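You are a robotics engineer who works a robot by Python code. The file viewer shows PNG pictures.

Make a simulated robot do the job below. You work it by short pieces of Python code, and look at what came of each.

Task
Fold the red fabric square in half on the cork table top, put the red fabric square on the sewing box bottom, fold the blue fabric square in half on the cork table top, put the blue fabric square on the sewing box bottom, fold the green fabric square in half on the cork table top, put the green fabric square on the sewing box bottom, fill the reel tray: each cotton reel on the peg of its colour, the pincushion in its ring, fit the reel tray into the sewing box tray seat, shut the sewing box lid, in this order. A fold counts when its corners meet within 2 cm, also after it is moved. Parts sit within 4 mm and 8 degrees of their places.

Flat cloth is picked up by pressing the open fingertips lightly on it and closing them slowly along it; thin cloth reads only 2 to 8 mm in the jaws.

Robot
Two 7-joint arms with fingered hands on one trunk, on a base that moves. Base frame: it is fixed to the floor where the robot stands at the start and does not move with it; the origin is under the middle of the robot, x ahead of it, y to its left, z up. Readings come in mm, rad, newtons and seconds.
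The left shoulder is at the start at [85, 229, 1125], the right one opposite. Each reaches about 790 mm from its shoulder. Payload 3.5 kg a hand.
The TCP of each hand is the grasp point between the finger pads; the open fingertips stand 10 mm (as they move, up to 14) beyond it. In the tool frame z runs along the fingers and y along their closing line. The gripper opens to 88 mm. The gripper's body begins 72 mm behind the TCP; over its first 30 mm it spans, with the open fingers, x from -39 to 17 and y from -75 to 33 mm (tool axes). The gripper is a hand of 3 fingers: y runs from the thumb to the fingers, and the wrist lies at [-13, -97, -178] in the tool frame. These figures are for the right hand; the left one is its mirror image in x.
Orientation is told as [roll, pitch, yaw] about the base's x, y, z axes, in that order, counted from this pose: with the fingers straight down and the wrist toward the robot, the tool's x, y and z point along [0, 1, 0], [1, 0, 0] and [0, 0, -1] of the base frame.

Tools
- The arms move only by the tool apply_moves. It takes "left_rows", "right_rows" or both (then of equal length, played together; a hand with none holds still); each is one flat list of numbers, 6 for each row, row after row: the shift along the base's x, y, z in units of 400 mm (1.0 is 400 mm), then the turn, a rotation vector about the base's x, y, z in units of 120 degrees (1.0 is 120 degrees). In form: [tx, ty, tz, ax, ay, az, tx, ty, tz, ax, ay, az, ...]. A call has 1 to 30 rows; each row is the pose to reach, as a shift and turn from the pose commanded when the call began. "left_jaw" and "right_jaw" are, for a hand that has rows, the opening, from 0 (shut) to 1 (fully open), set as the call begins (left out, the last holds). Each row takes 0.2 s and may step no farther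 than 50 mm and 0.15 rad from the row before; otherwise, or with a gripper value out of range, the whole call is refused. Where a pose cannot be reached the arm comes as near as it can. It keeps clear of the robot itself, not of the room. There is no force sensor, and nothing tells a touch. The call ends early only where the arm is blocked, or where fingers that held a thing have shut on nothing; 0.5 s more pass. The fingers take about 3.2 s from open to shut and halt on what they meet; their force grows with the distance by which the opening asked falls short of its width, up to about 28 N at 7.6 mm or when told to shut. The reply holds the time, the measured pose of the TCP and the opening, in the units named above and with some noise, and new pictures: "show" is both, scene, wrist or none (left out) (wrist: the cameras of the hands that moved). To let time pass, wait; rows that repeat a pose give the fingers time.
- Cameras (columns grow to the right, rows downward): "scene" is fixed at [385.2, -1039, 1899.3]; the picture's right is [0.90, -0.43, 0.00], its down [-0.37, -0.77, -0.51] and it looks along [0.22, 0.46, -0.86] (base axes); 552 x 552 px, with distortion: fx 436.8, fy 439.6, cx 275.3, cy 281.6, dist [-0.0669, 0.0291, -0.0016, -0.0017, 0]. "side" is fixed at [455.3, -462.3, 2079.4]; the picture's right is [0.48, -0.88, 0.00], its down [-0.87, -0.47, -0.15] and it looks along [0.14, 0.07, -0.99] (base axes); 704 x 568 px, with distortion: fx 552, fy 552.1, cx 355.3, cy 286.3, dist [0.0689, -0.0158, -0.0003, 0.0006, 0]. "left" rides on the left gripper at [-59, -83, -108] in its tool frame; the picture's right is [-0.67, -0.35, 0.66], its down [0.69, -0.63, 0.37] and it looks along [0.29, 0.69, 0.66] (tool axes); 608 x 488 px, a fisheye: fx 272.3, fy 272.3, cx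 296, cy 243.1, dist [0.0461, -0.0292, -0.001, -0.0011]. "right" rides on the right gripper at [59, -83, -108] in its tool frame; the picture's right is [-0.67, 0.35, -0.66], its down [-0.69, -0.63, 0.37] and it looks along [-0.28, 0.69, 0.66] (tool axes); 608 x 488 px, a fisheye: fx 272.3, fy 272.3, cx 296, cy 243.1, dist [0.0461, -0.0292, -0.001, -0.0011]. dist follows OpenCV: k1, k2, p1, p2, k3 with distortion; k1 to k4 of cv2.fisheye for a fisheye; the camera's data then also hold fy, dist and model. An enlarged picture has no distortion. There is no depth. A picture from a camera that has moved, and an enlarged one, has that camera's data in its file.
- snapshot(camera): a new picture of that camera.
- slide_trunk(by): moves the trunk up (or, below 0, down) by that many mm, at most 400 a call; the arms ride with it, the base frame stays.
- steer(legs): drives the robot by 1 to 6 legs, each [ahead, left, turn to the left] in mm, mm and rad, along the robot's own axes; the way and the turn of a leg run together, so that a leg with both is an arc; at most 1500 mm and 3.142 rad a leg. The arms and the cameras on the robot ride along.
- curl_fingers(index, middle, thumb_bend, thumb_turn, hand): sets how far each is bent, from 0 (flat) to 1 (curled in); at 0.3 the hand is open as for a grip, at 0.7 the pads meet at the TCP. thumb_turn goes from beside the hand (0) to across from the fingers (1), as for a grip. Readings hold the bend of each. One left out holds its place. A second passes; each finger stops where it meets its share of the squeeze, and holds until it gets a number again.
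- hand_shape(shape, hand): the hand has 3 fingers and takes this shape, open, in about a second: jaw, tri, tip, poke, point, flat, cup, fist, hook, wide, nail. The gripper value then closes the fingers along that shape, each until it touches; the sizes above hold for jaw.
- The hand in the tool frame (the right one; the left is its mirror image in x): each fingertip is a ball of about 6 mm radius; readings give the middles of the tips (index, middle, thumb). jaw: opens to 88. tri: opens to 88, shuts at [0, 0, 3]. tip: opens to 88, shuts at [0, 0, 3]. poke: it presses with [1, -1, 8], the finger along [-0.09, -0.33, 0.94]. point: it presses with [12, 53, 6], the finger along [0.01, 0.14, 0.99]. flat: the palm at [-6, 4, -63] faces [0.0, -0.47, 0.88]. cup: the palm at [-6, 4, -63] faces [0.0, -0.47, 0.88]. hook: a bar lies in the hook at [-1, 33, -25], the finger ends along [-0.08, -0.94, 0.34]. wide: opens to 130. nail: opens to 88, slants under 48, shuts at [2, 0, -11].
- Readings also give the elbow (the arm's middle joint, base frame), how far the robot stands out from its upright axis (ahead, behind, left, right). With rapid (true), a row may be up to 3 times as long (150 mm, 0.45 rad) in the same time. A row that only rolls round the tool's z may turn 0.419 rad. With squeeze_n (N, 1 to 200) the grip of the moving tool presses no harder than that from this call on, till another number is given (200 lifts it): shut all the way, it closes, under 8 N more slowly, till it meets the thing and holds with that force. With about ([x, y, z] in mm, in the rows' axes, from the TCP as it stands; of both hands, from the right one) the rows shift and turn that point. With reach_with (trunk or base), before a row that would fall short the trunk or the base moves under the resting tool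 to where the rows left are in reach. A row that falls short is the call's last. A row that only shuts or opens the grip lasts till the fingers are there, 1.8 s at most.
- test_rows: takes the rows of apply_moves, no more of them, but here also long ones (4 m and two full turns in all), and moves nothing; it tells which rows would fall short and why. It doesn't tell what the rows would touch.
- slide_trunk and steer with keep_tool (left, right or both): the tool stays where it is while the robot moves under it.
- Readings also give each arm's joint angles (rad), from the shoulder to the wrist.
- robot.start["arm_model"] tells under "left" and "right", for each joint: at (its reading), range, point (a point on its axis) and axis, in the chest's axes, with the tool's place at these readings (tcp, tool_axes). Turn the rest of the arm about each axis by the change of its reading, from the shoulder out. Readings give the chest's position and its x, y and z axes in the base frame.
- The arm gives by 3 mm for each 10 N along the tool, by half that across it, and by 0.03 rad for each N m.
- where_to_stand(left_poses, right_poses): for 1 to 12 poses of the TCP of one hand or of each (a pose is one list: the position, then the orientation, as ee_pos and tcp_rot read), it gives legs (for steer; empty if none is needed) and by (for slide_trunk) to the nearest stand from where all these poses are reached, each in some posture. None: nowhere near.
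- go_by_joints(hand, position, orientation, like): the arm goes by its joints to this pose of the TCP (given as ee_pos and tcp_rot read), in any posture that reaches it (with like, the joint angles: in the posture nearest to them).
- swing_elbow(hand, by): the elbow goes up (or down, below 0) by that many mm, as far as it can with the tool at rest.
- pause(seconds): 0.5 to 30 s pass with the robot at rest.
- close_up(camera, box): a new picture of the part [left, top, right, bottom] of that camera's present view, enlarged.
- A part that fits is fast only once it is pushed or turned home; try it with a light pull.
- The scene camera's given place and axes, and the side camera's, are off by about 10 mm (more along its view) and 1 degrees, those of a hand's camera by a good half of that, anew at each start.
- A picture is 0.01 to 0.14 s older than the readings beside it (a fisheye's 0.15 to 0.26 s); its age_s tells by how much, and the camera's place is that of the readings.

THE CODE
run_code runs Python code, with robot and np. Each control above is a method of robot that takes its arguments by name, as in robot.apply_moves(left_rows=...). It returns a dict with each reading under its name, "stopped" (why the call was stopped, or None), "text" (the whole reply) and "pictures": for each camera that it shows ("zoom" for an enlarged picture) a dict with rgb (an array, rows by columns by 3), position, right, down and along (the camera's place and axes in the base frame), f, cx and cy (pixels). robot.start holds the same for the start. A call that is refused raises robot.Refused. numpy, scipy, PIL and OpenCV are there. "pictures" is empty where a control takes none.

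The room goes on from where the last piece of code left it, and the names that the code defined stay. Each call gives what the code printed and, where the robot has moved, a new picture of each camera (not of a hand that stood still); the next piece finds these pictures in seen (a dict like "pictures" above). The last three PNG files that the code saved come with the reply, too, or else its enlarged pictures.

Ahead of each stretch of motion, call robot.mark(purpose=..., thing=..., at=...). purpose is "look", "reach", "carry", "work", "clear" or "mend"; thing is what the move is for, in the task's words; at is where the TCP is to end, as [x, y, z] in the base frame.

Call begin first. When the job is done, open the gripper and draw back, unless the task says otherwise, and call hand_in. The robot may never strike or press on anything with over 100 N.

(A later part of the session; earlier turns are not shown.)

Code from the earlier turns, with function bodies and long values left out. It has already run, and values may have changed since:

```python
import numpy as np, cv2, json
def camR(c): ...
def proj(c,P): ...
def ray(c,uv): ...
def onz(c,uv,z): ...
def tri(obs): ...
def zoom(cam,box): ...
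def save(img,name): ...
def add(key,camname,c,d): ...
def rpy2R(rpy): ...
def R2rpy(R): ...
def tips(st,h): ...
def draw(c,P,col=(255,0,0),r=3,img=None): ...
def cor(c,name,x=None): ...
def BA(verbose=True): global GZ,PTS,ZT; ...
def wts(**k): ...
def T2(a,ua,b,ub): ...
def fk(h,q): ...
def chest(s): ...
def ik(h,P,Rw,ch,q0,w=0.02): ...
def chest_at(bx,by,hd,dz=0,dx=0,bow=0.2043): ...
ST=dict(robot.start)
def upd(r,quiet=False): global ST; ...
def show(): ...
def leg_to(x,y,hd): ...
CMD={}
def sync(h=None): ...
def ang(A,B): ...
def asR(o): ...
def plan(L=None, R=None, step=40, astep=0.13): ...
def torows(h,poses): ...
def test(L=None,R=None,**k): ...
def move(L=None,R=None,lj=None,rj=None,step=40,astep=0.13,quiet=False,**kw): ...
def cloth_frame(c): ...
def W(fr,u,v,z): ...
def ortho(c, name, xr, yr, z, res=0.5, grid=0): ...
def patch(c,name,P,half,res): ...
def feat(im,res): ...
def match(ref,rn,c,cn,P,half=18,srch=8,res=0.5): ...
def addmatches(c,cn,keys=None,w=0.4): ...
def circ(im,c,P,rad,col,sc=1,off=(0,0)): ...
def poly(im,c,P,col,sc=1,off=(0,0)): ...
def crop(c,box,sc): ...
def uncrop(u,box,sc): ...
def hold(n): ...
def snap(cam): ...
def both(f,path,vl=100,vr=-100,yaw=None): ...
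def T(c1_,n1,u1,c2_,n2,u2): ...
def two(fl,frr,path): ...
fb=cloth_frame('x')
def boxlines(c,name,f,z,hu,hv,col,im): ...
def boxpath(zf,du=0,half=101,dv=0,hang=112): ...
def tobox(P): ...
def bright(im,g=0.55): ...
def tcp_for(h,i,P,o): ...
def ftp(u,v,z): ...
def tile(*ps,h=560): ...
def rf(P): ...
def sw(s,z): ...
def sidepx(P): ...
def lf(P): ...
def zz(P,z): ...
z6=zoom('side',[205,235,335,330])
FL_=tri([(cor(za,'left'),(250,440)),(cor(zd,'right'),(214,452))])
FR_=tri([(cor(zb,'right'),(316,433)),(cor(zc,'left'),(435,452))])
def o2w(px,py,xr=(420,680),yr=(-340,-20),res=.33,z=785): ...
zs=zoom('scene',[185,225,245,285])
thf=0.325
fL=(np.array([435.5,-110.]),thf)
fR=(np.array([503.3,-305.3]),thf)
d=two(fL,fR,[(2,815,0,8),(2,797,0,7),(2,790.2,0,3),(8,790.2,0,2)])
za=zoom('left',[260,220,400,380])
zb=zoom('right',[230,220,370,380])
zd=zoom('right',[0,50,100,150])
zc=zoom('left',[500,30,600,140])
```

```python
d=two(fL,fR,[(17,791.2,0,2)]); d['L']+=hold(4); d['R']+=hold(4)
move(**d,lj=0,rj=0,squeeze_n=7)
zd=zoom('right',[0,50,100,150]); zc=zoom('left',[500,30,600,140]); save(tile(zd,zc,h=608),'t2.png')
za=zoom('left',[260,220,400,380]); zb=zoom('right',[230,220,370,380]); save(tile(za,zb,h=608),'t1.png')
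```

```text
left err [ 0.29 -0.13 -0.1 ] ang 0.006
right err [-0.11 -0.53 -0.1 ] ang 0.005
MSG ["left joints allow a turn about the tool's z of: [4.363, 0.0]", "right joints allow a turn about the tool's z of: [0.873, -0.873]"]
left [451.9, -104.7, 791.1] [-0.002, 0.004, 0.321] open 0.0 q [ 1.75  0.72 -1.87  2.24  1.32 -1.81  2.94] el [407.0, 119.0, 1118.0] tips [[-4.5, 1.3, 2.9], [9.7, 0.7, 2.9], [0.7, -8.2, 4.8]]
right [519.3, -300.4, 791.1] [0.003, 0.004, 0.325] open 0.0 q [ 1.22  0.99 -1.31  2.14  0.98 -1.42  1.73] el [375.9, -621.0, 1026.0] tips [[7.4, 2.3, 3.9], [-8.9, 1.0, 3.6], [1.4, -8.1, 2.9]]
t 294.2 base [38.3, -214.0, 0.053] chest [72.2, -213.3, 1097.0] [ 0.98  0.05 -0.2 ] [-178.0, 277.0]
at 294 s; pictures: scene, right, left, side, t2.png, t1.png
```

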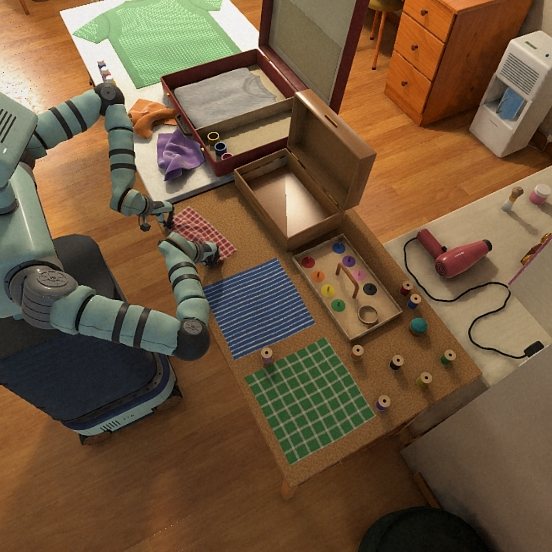

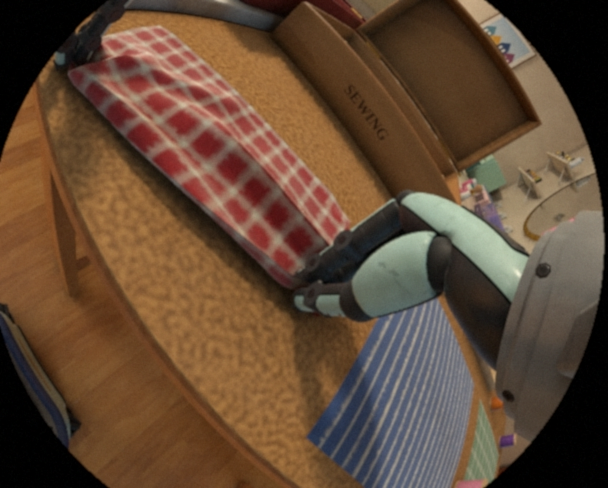

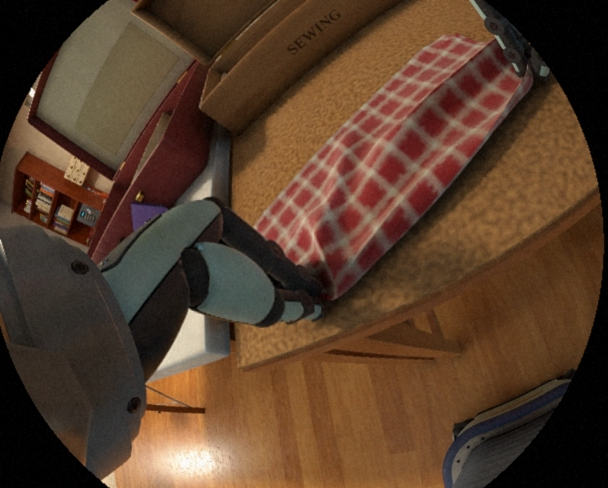

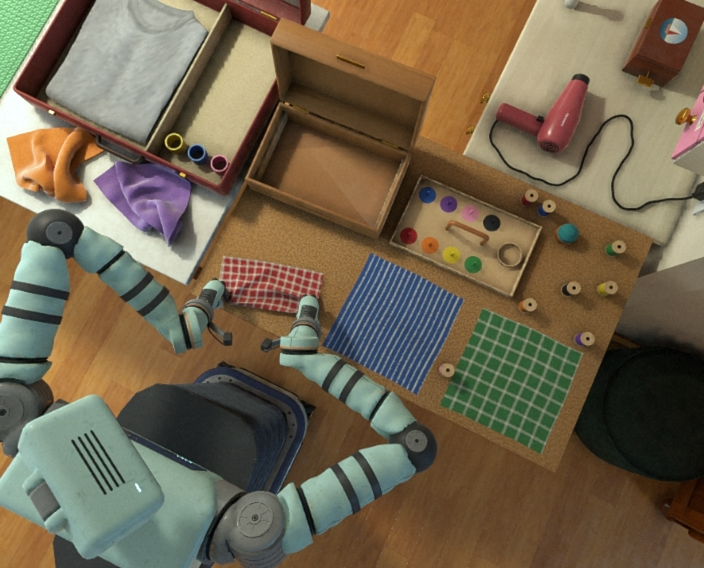

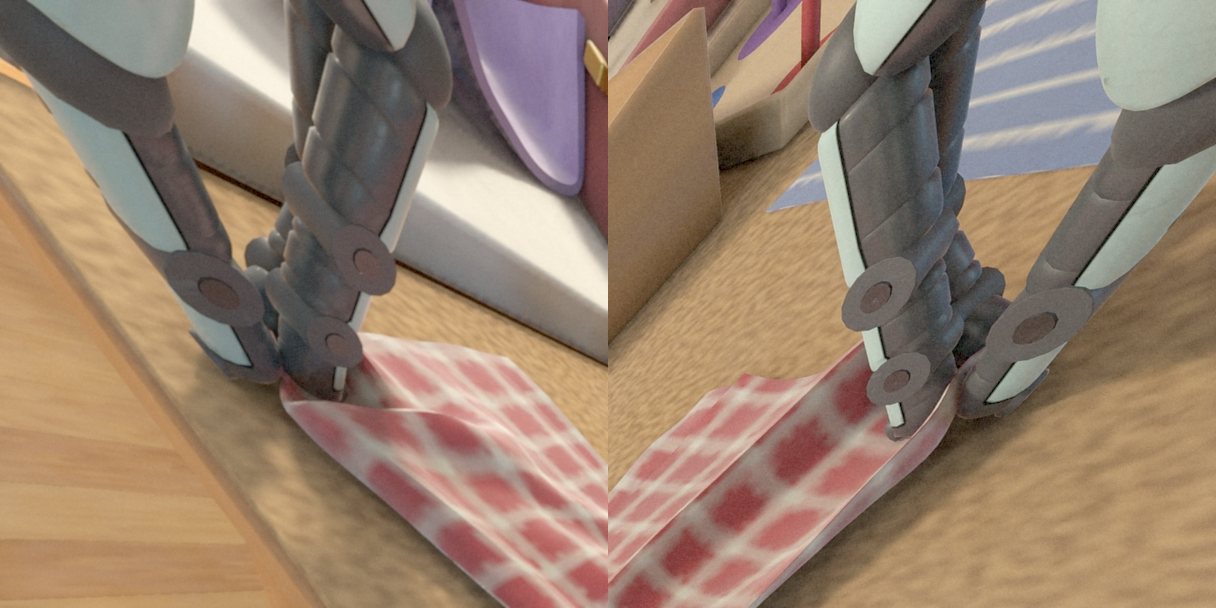

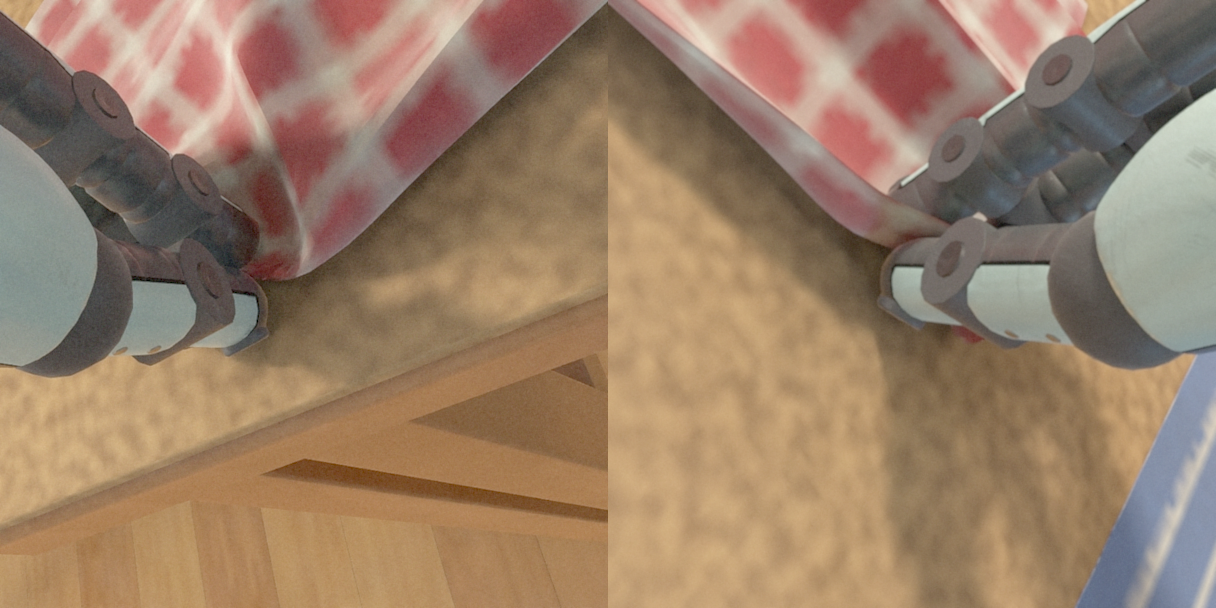

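```python
pl=CMD['left'][0]; pr=CMD['right'][0]
half=np.linalg.norm((pl-pr)[:2])/2; c0=(pl+pr)/2; print(half,c0)
def pair(path,half):
    # (x,y,z,yaw,pitch,step)
    L=[];R=[]
    for x,y_,z,yw,p,s in path:
        v=np.array([-np.sin(yw),np.cos(yw),0]); c=np.array([x,y_,z],float)
        L.append((c+half*v,[0,p,yw],s)); R.append((c-half*v,[0,p,yw],s))
    return dict(L=L,R=R)
robot.mark(purpose='carry',thing='red fabric square',at=list(map(float,W(fb,42,103,803))))
move(**pair([(c0[0]+6,c0[1]+1,815,thf,0,8),(c0[0]+35,c0[1]+2,870,.27,0,14),(555,-203,930,.1,0,16)],half))
za=zoom('left',[290,200,490,420]); zb=zoom('right',[110,200,310,420]); save(tile(za,zb,h=608),'t1.png')
zd=zoom('right',[0,50,140,220]); zc=zoom('left',[460,50,600,240]); save(tile(zd,zc,h=608),'t2.png')
z6=zoom('side',[205,215,345,335]); zs=zoom('scene',[165,160,285,280]); save(tile(z6,zs,h=608),'t3.png')
```

```text
103.36697973724492 [ 485.51 -202.22  791.2 ]
left err [ 0.62  0.05 -0.8 ] ang 0.004
right err [ 0.08  0.05 -0.2 ] ang 0.003
MSG ["left joints allow a turn about the tool's z of: [2.618, -1.396]", "right joints allow a turn about the tool's z of: [0.873, -2.443]"]
left [545.3, -100.1, 929.2] [-0.002, 0.002, 0.103] open 0.0 q [ 1.92  0.98 -1.62  2.09  1.5  -1.54  2.17] el [372.0, 168.0, 1193.0] tips [[-4.5, 1.3, 2.9], [8.9, 0.8, 4.0], [0.7, -8.2, 4.8]]
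right [565.4, -305.8, 929.8] [0.003, 0.0, 0.101] open 0.0 q [ 1.56  1.05 -1.22  2.09  1.47 -1.67  1.9 ] el [396.0, -607.0, 1118.0] tips [[4.9, 1.2, 3.9], [-9.8, 0.5, 3.0], [0.8, -6.7, 2.8]]
t 297.7 base [38.4, -214.0, 0.053] chest [72.2, -213.0, 1098.9] [ 0.98  0.05 -0.2 ] [-178.0, 277.0]
at 298 s; pictures: scene, right, left, side, t1.png, t2.png, t3.png
```

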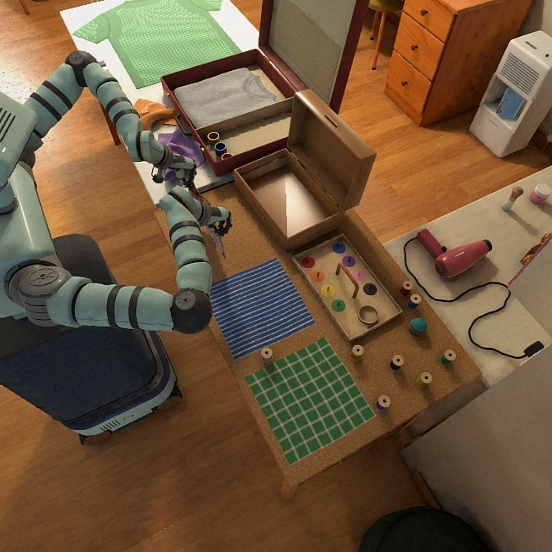

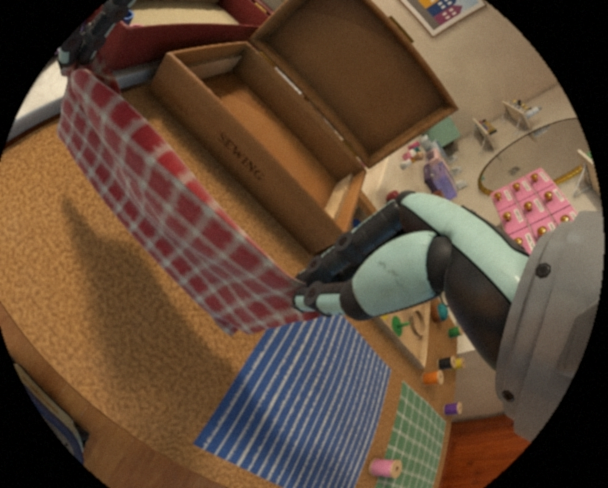

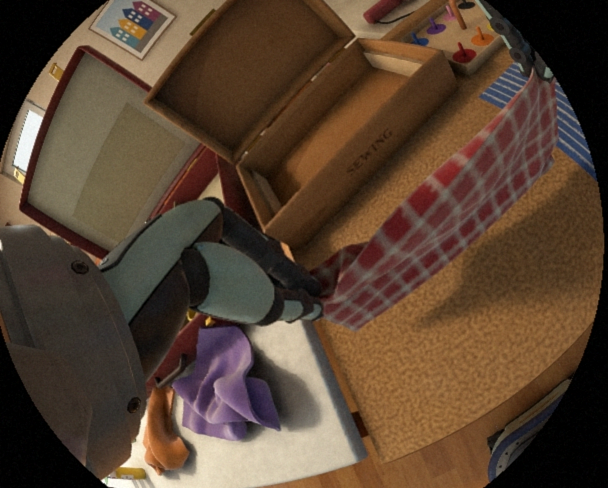

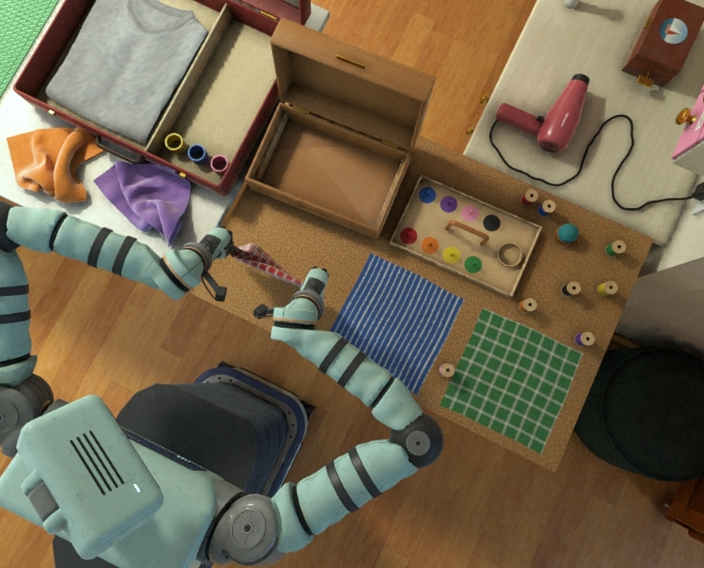

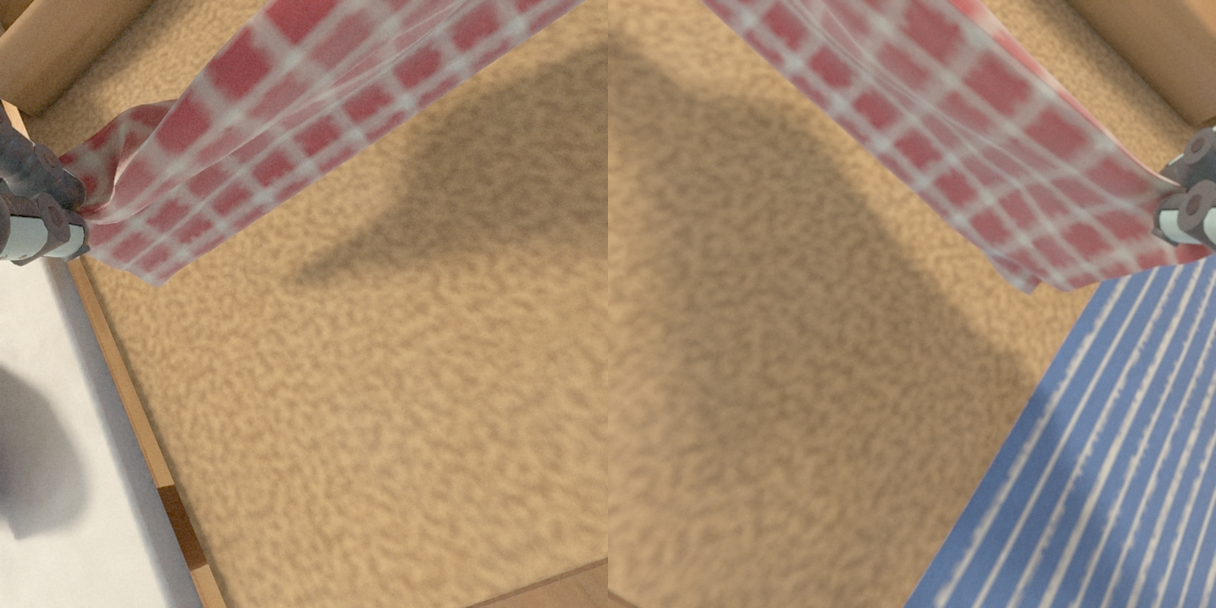

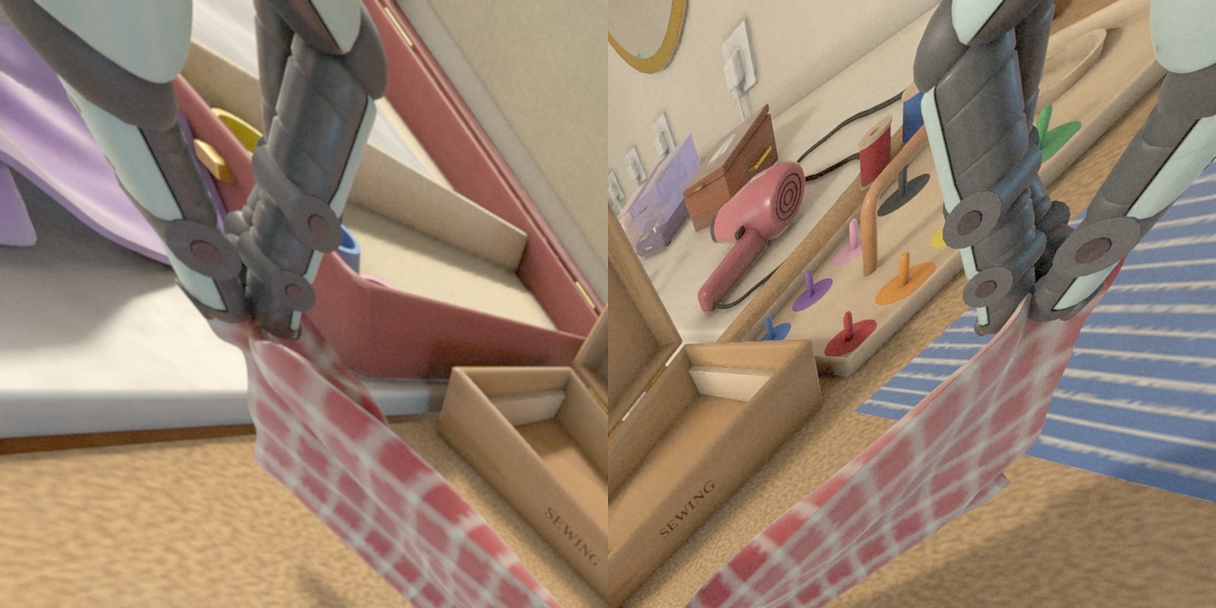

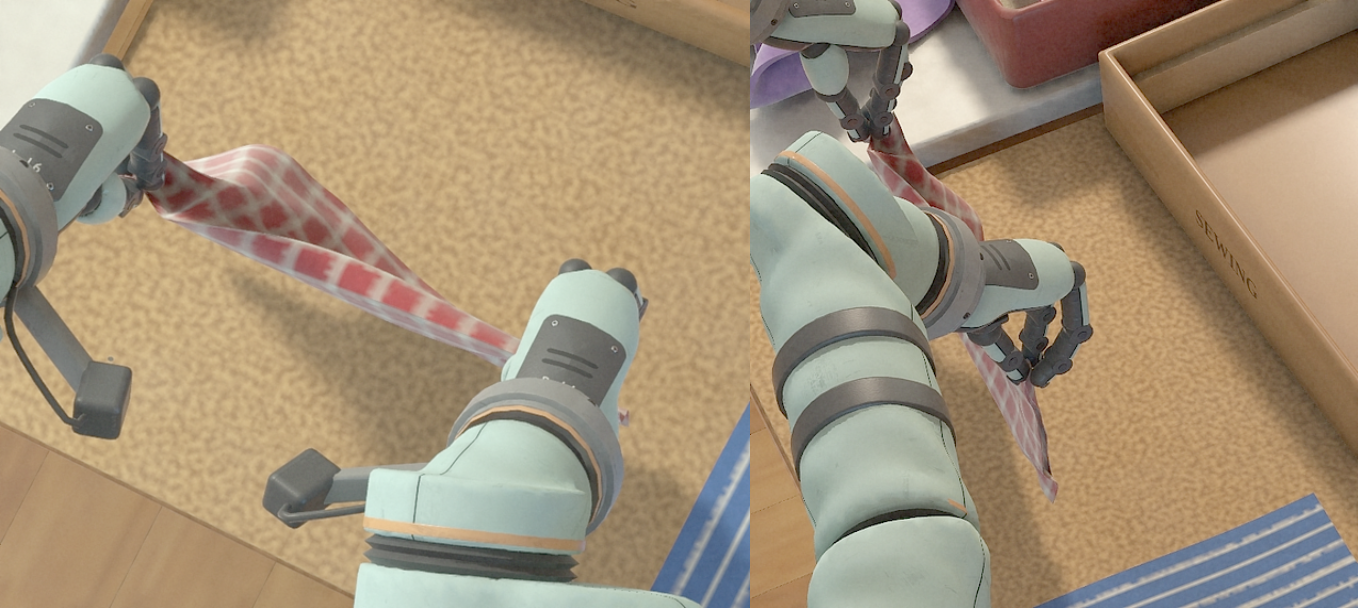

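```python
upd(robot.steer(legs=[leg_to(150,-208,0.05)]),quiet=True); sync(); show()
print(tobox(CMD['left'][0]),tobox(CMD['right'][0]))
move(**both(fb,[(-130,915,0,14),(-60,905,0,14)],104.5,-105),quiet=True)
za=zoom('left',[290,200,490,420]); zb=zoom('right',[110,200,310,420]); save(tile(za,zb,h=608),'t1.png')
z6=zoom('side',[235,135,375,255]); zs=zoom('scene',[215,140,335,260]); save(tile(z6,zs,h=608),'t3.png')
```

```text
left [657.6, -94.7, 929.7] [-0.002, 0.0, 0.103] open 0.0 q [ 1.92  0.98 -1.62  2.09  1.5  -1.54  2.17] el [484.0, 174.0, 1193.0] tips [[-4.5, 1.3, 2.9], [8.9, 0.8, 4.0], [0.7, -8.2, 4.8]]
right [677.7, -300.5, 929.9] [0.003, -0.002, 0.103] open 0.0 q [ 1.56  1.05 -1.22  2.09  1.47 -1.67  1.9 ] el [508.0, -602.0, 1119.0] tips [[4.9, 1.2, 3.9], [-9.8, 0.5, 3.0], [0.8, -6.7, 2.8]]
t 300.2 base [149.7, -207.0, 0.047] chest [184.9, -207.8, 1098.9] [ 0.98  0.05 -0.2 ] [-179.0, 276.0]
[-164.88  101.54  929.7 ] [-165.28 -105.24  929.9 ]
left err [ 0.23 -0.14 -0.5 ] ang 0.005
right err [ 0.26  0.43 -0.9 ] ang 0.005
MSG ["left joints allow a turn about the tool's z of: [2.094, -1.571]", "right joints allow a turn about the tool's z of: [1.745, -1.92]"]
at 303 s; pictures: scene, right, left, side, t1.png, t3.png
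```

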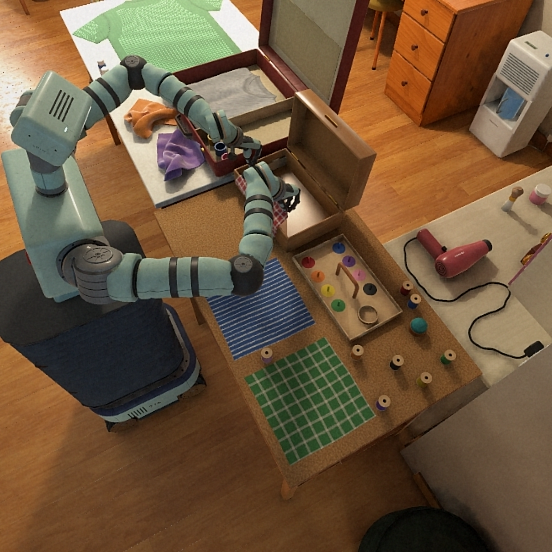

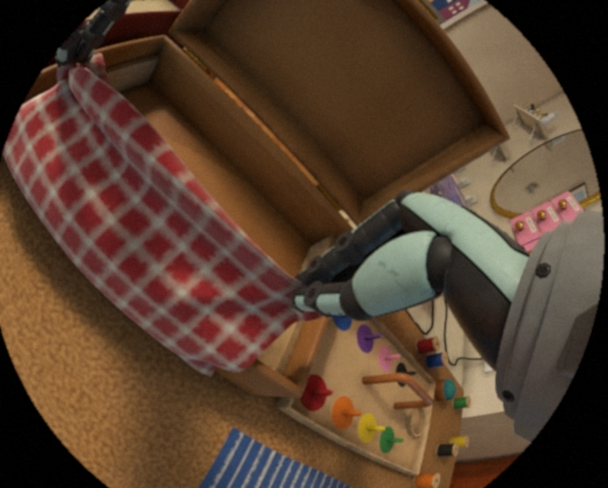

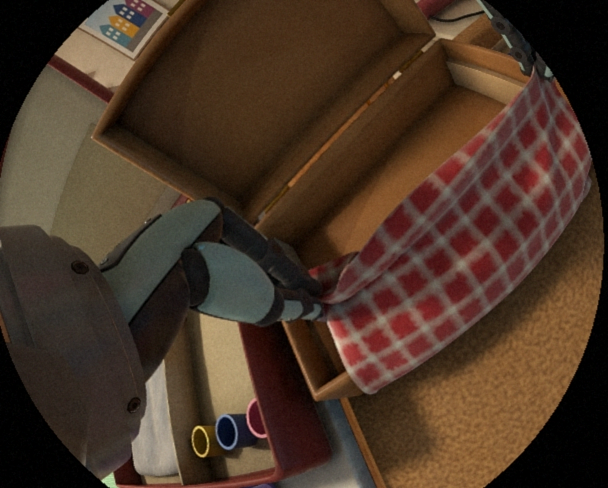

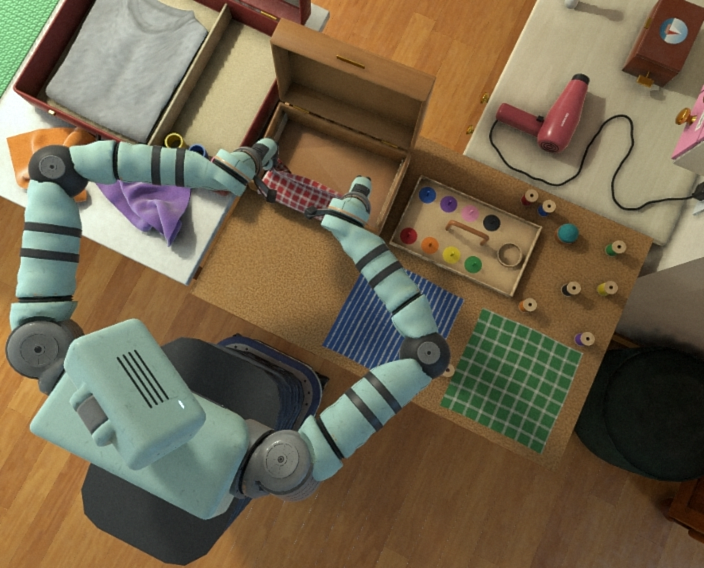

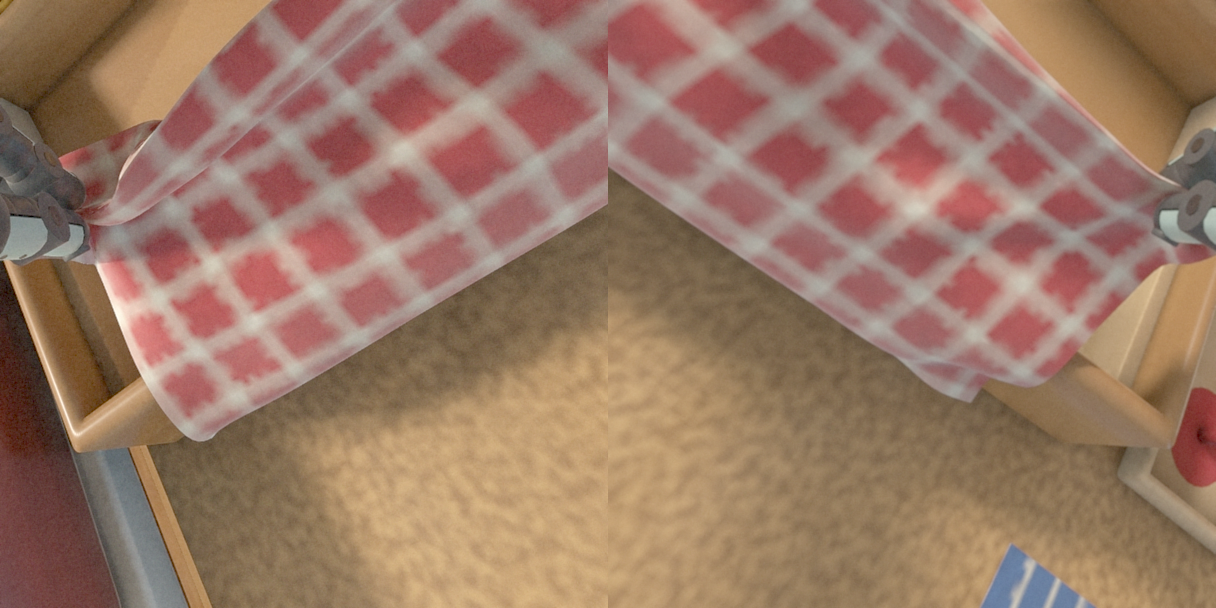

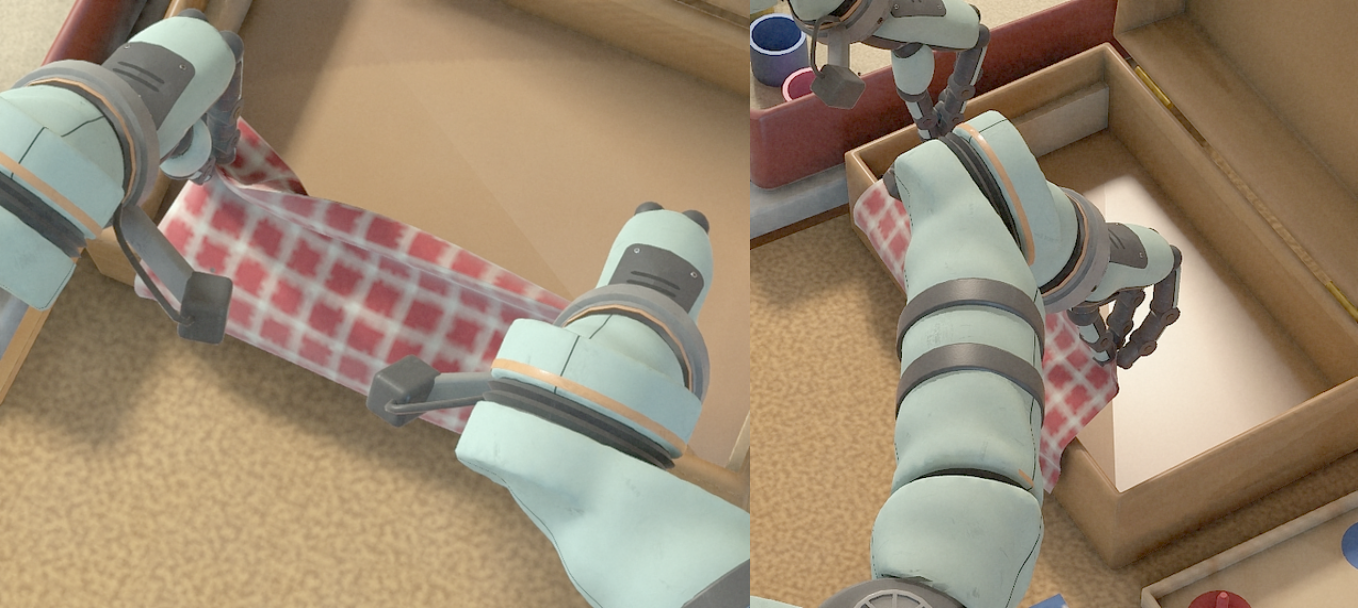

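```python
move(**both(fb,[(-28,862,0,12),(0,835,.02,10),(28,815,.06,9),(44,805,.08,7)],104.5,-105),quiet=True)
za=zoom('left',[290,260,480,487]); zb=zoom('right',[140,270,320,487]); z6=zoom('side',[255,120,375,230]); zs=zoom('scene',[240,160,335,255])
save(tile(za,zb,h=608),'t1.png'); save(tile(z6,zs,h=608),'t3.png')
```

```text
left err [ 1.44 -0.25 -0.8 ] ang 0.004
right err [-0.02  0.12 -1.  ] ang 0.004
MSG ["left joints allow a turn about the tool's z of: [0.698, -0.524]", "right joints allow a turn about the tool's z of: [0.349, -0.349]"]
at 307 s; pictures: scene, right, left, side, t1.png, t3.png
```

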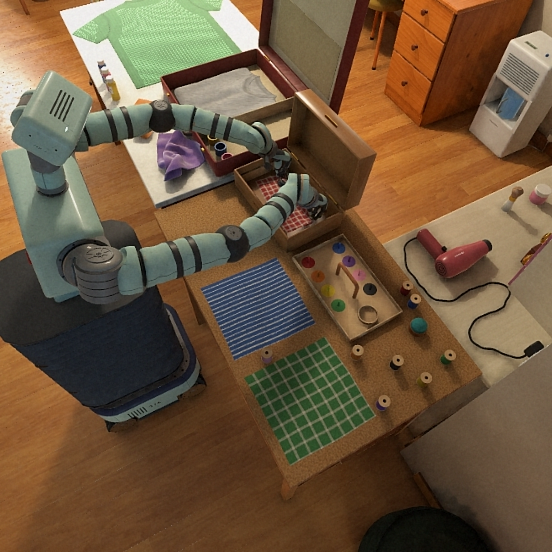

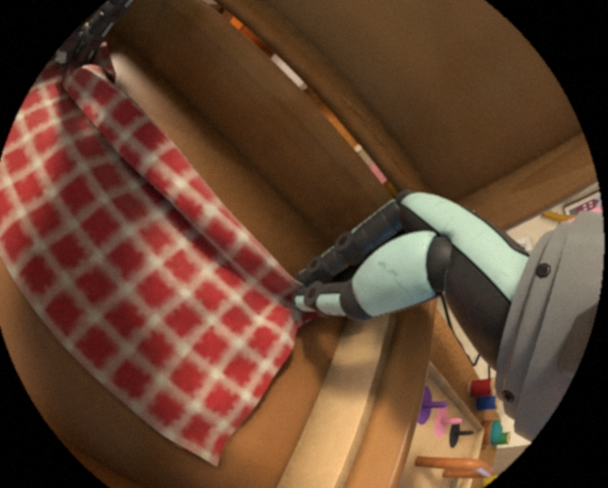

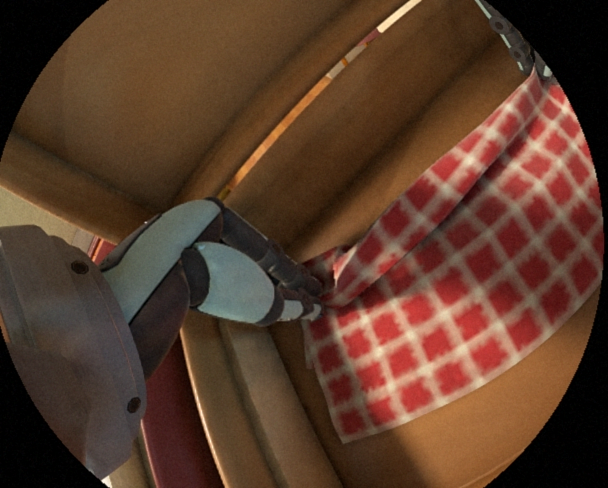

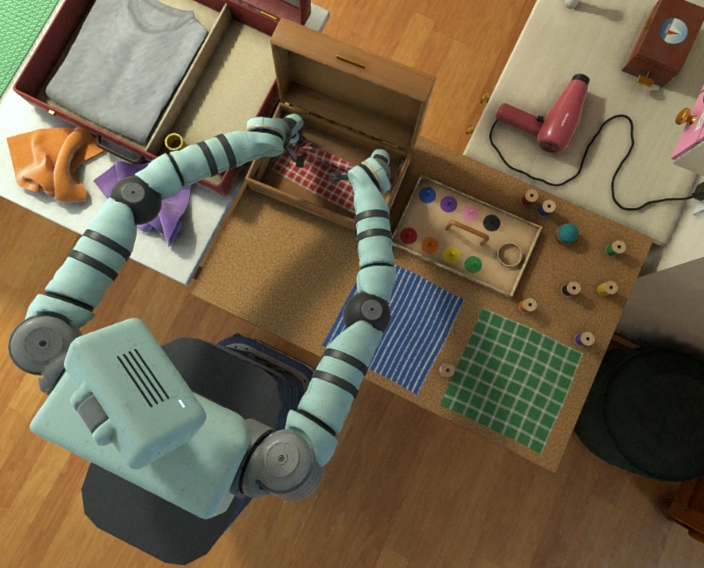

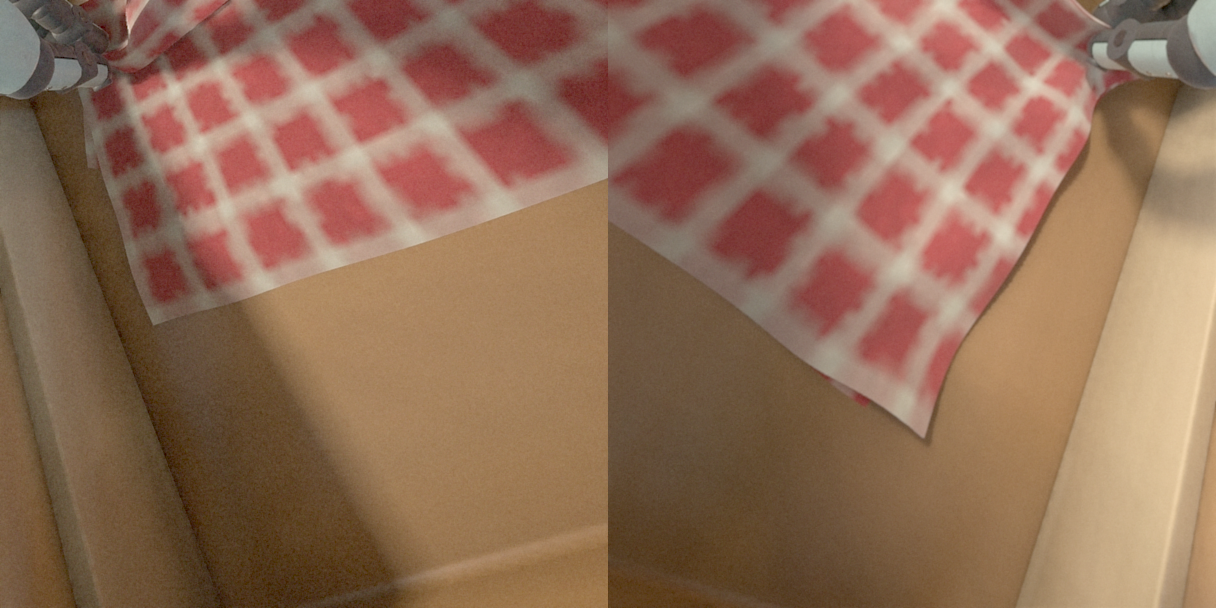

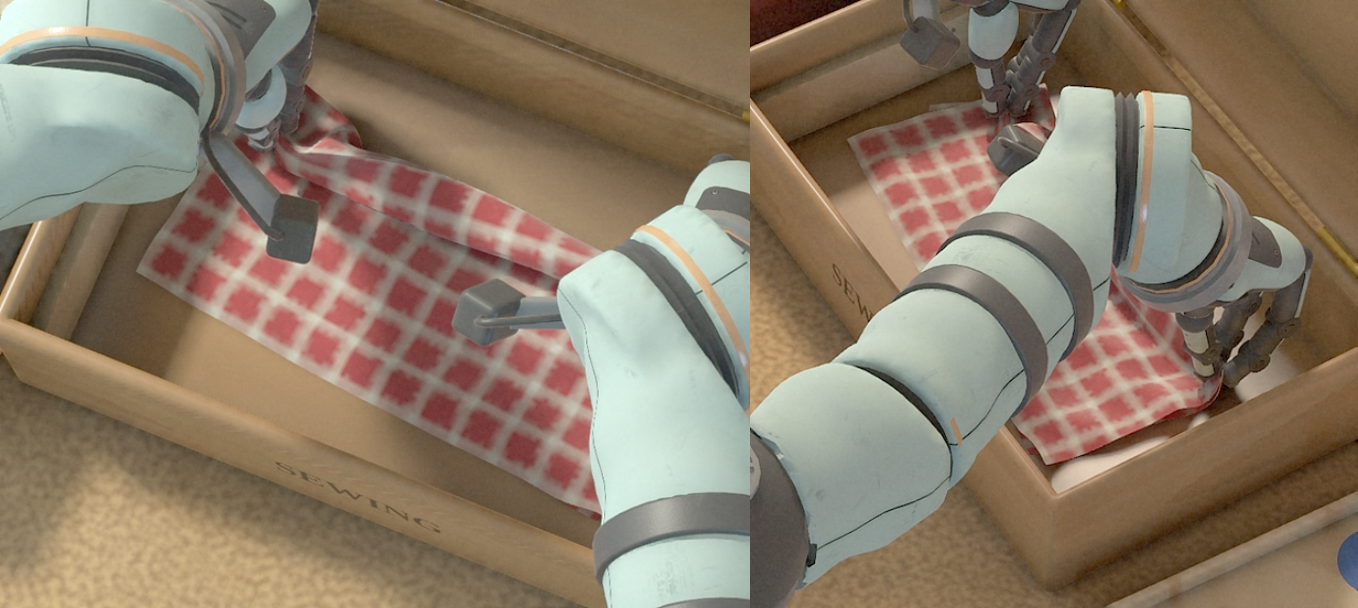

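```python
robot.mark(purpose='mend',thing='red fabric square',at=list(map(float,W(fb,70,104,922))))
move(**both(fb,[(28,860,0,16),(35,920,-.05,16),(68,922,-.08,12)],104.5,-105),quiet=True)
za=zoom('left',[290,180,490,400]); zb=zoom('right',[110,180,310,400]); save(tile(za,zb,h=608),'t1.png')
zd=zoom('right',[0,50,140,220]); zc=zoom('left',[460,50,600,240]); save(tile(zd,zc,h=608),'t2.png')
z6=zoom('side',[265,90,405,210]); zs=zoom('scene',[240,130,350,240]); save(tile(z6,zs,h=608),'t3.png')
```

```text
left err [ 0.36 -0.43 -0.1 ] ang 0.005
right err [-0.31 -0.46 -0.3 ] ang 0.005
MSG ["left joints allow a turn about the tool's z of: [0.873, -0.698]", "right joints allow a turn about the tool's z of: [0.698, -0.698]"]
at 310 s; pictures: scene, right, left, side, t1.png, t2.png, t3.png
```

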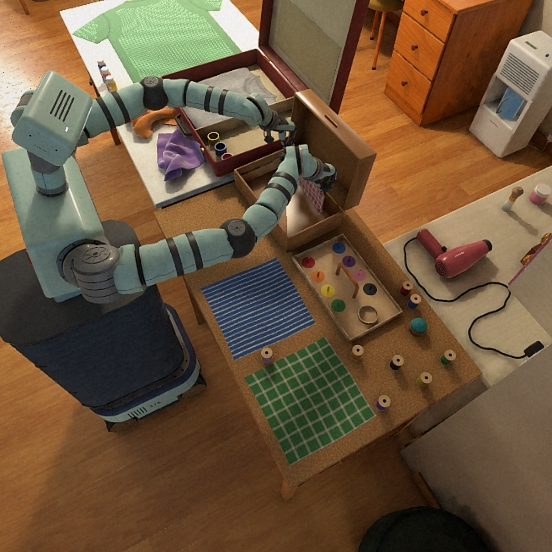

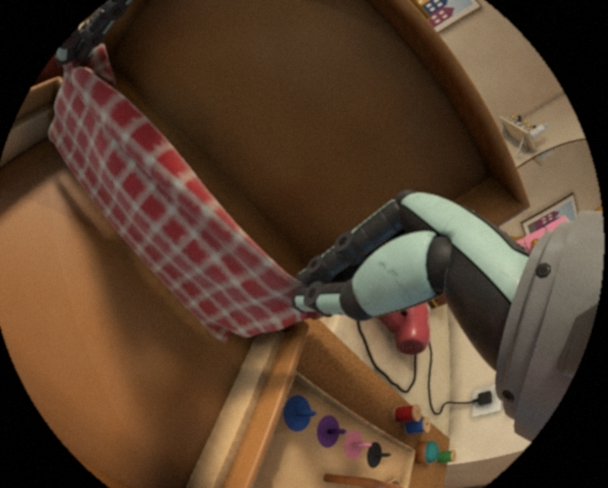

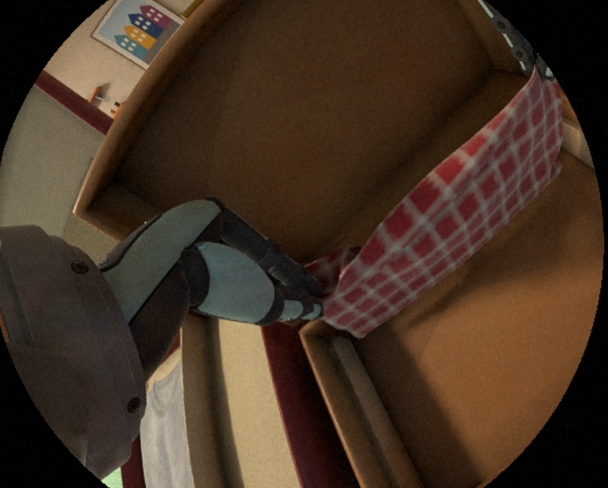

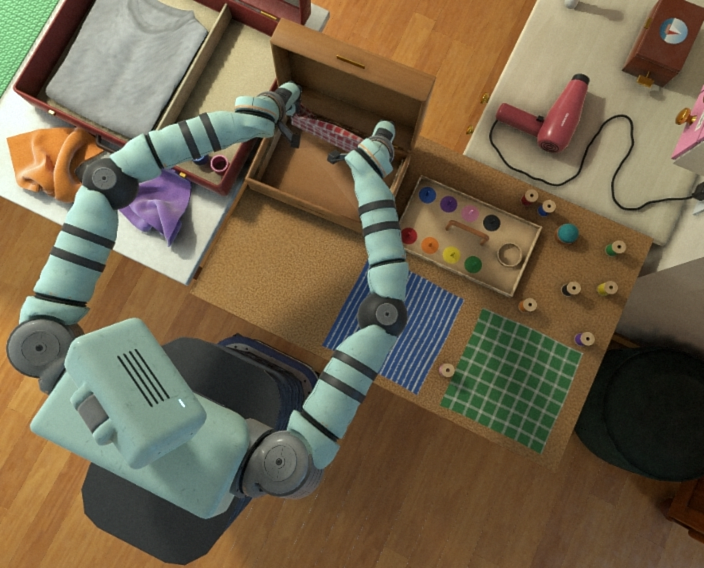

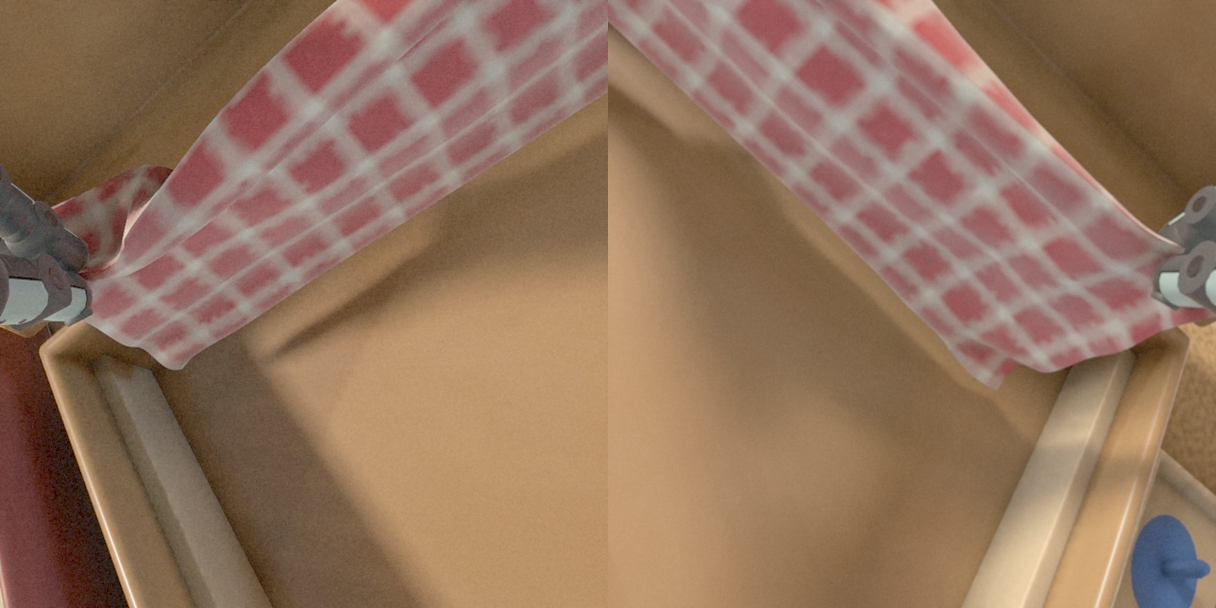

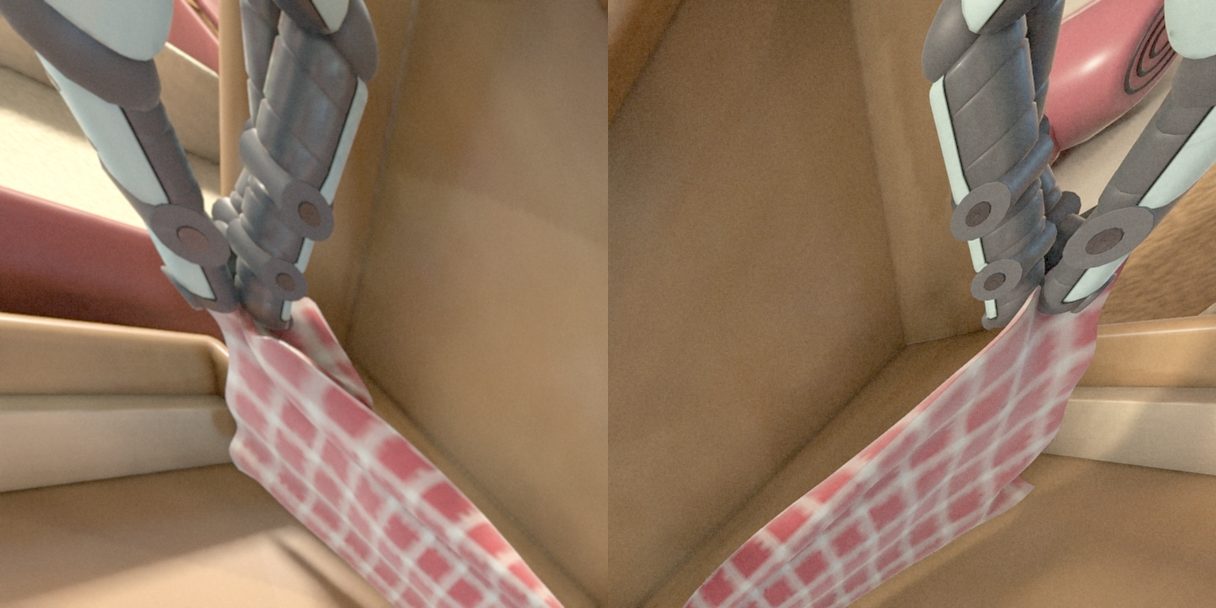

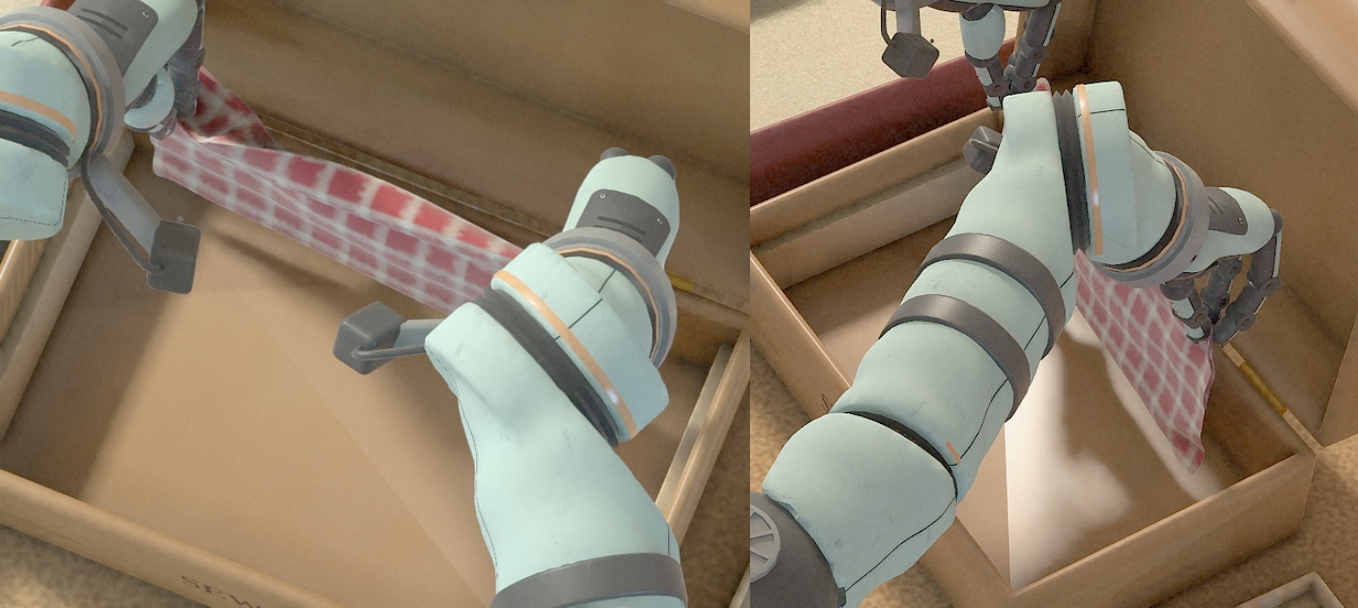

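```python
robot.mark(purpose='carry',thing='red fabric square',at=list(map(float,W(fb,-45,104,803))))
move(**both(fb,[(72,896,0,9),(45,884,0,10),(5,850,0,12),(-30,818,0,10),(-45,803,0,7)],104.5,-105),quiet=True)
za=zoom('left',[230,130,420,360]); zb=zoom('right',[190,130,380,360]); save(tile(za,zb,h=608),'t1.png')
z6=zoom('side',[255,115,385,235]); zs=zoom('scene',[240,160,340,255]); save(tile(z6,zs,h=608),'t3.png')
```

```text
left err [ 0.7  -0.43  0.  ] ang 0.004
right err [-1.46 -0.46 -0.5 ] ang 0.002
MSG ["left joints allow a turn about the tool's z of: [0.698, -1.396]", "right joints allow a turn about the tool's z of: [1.571, -1.571]"]
at 315 s; pictures: scene, right, left, side, t1.png, t3.png
```

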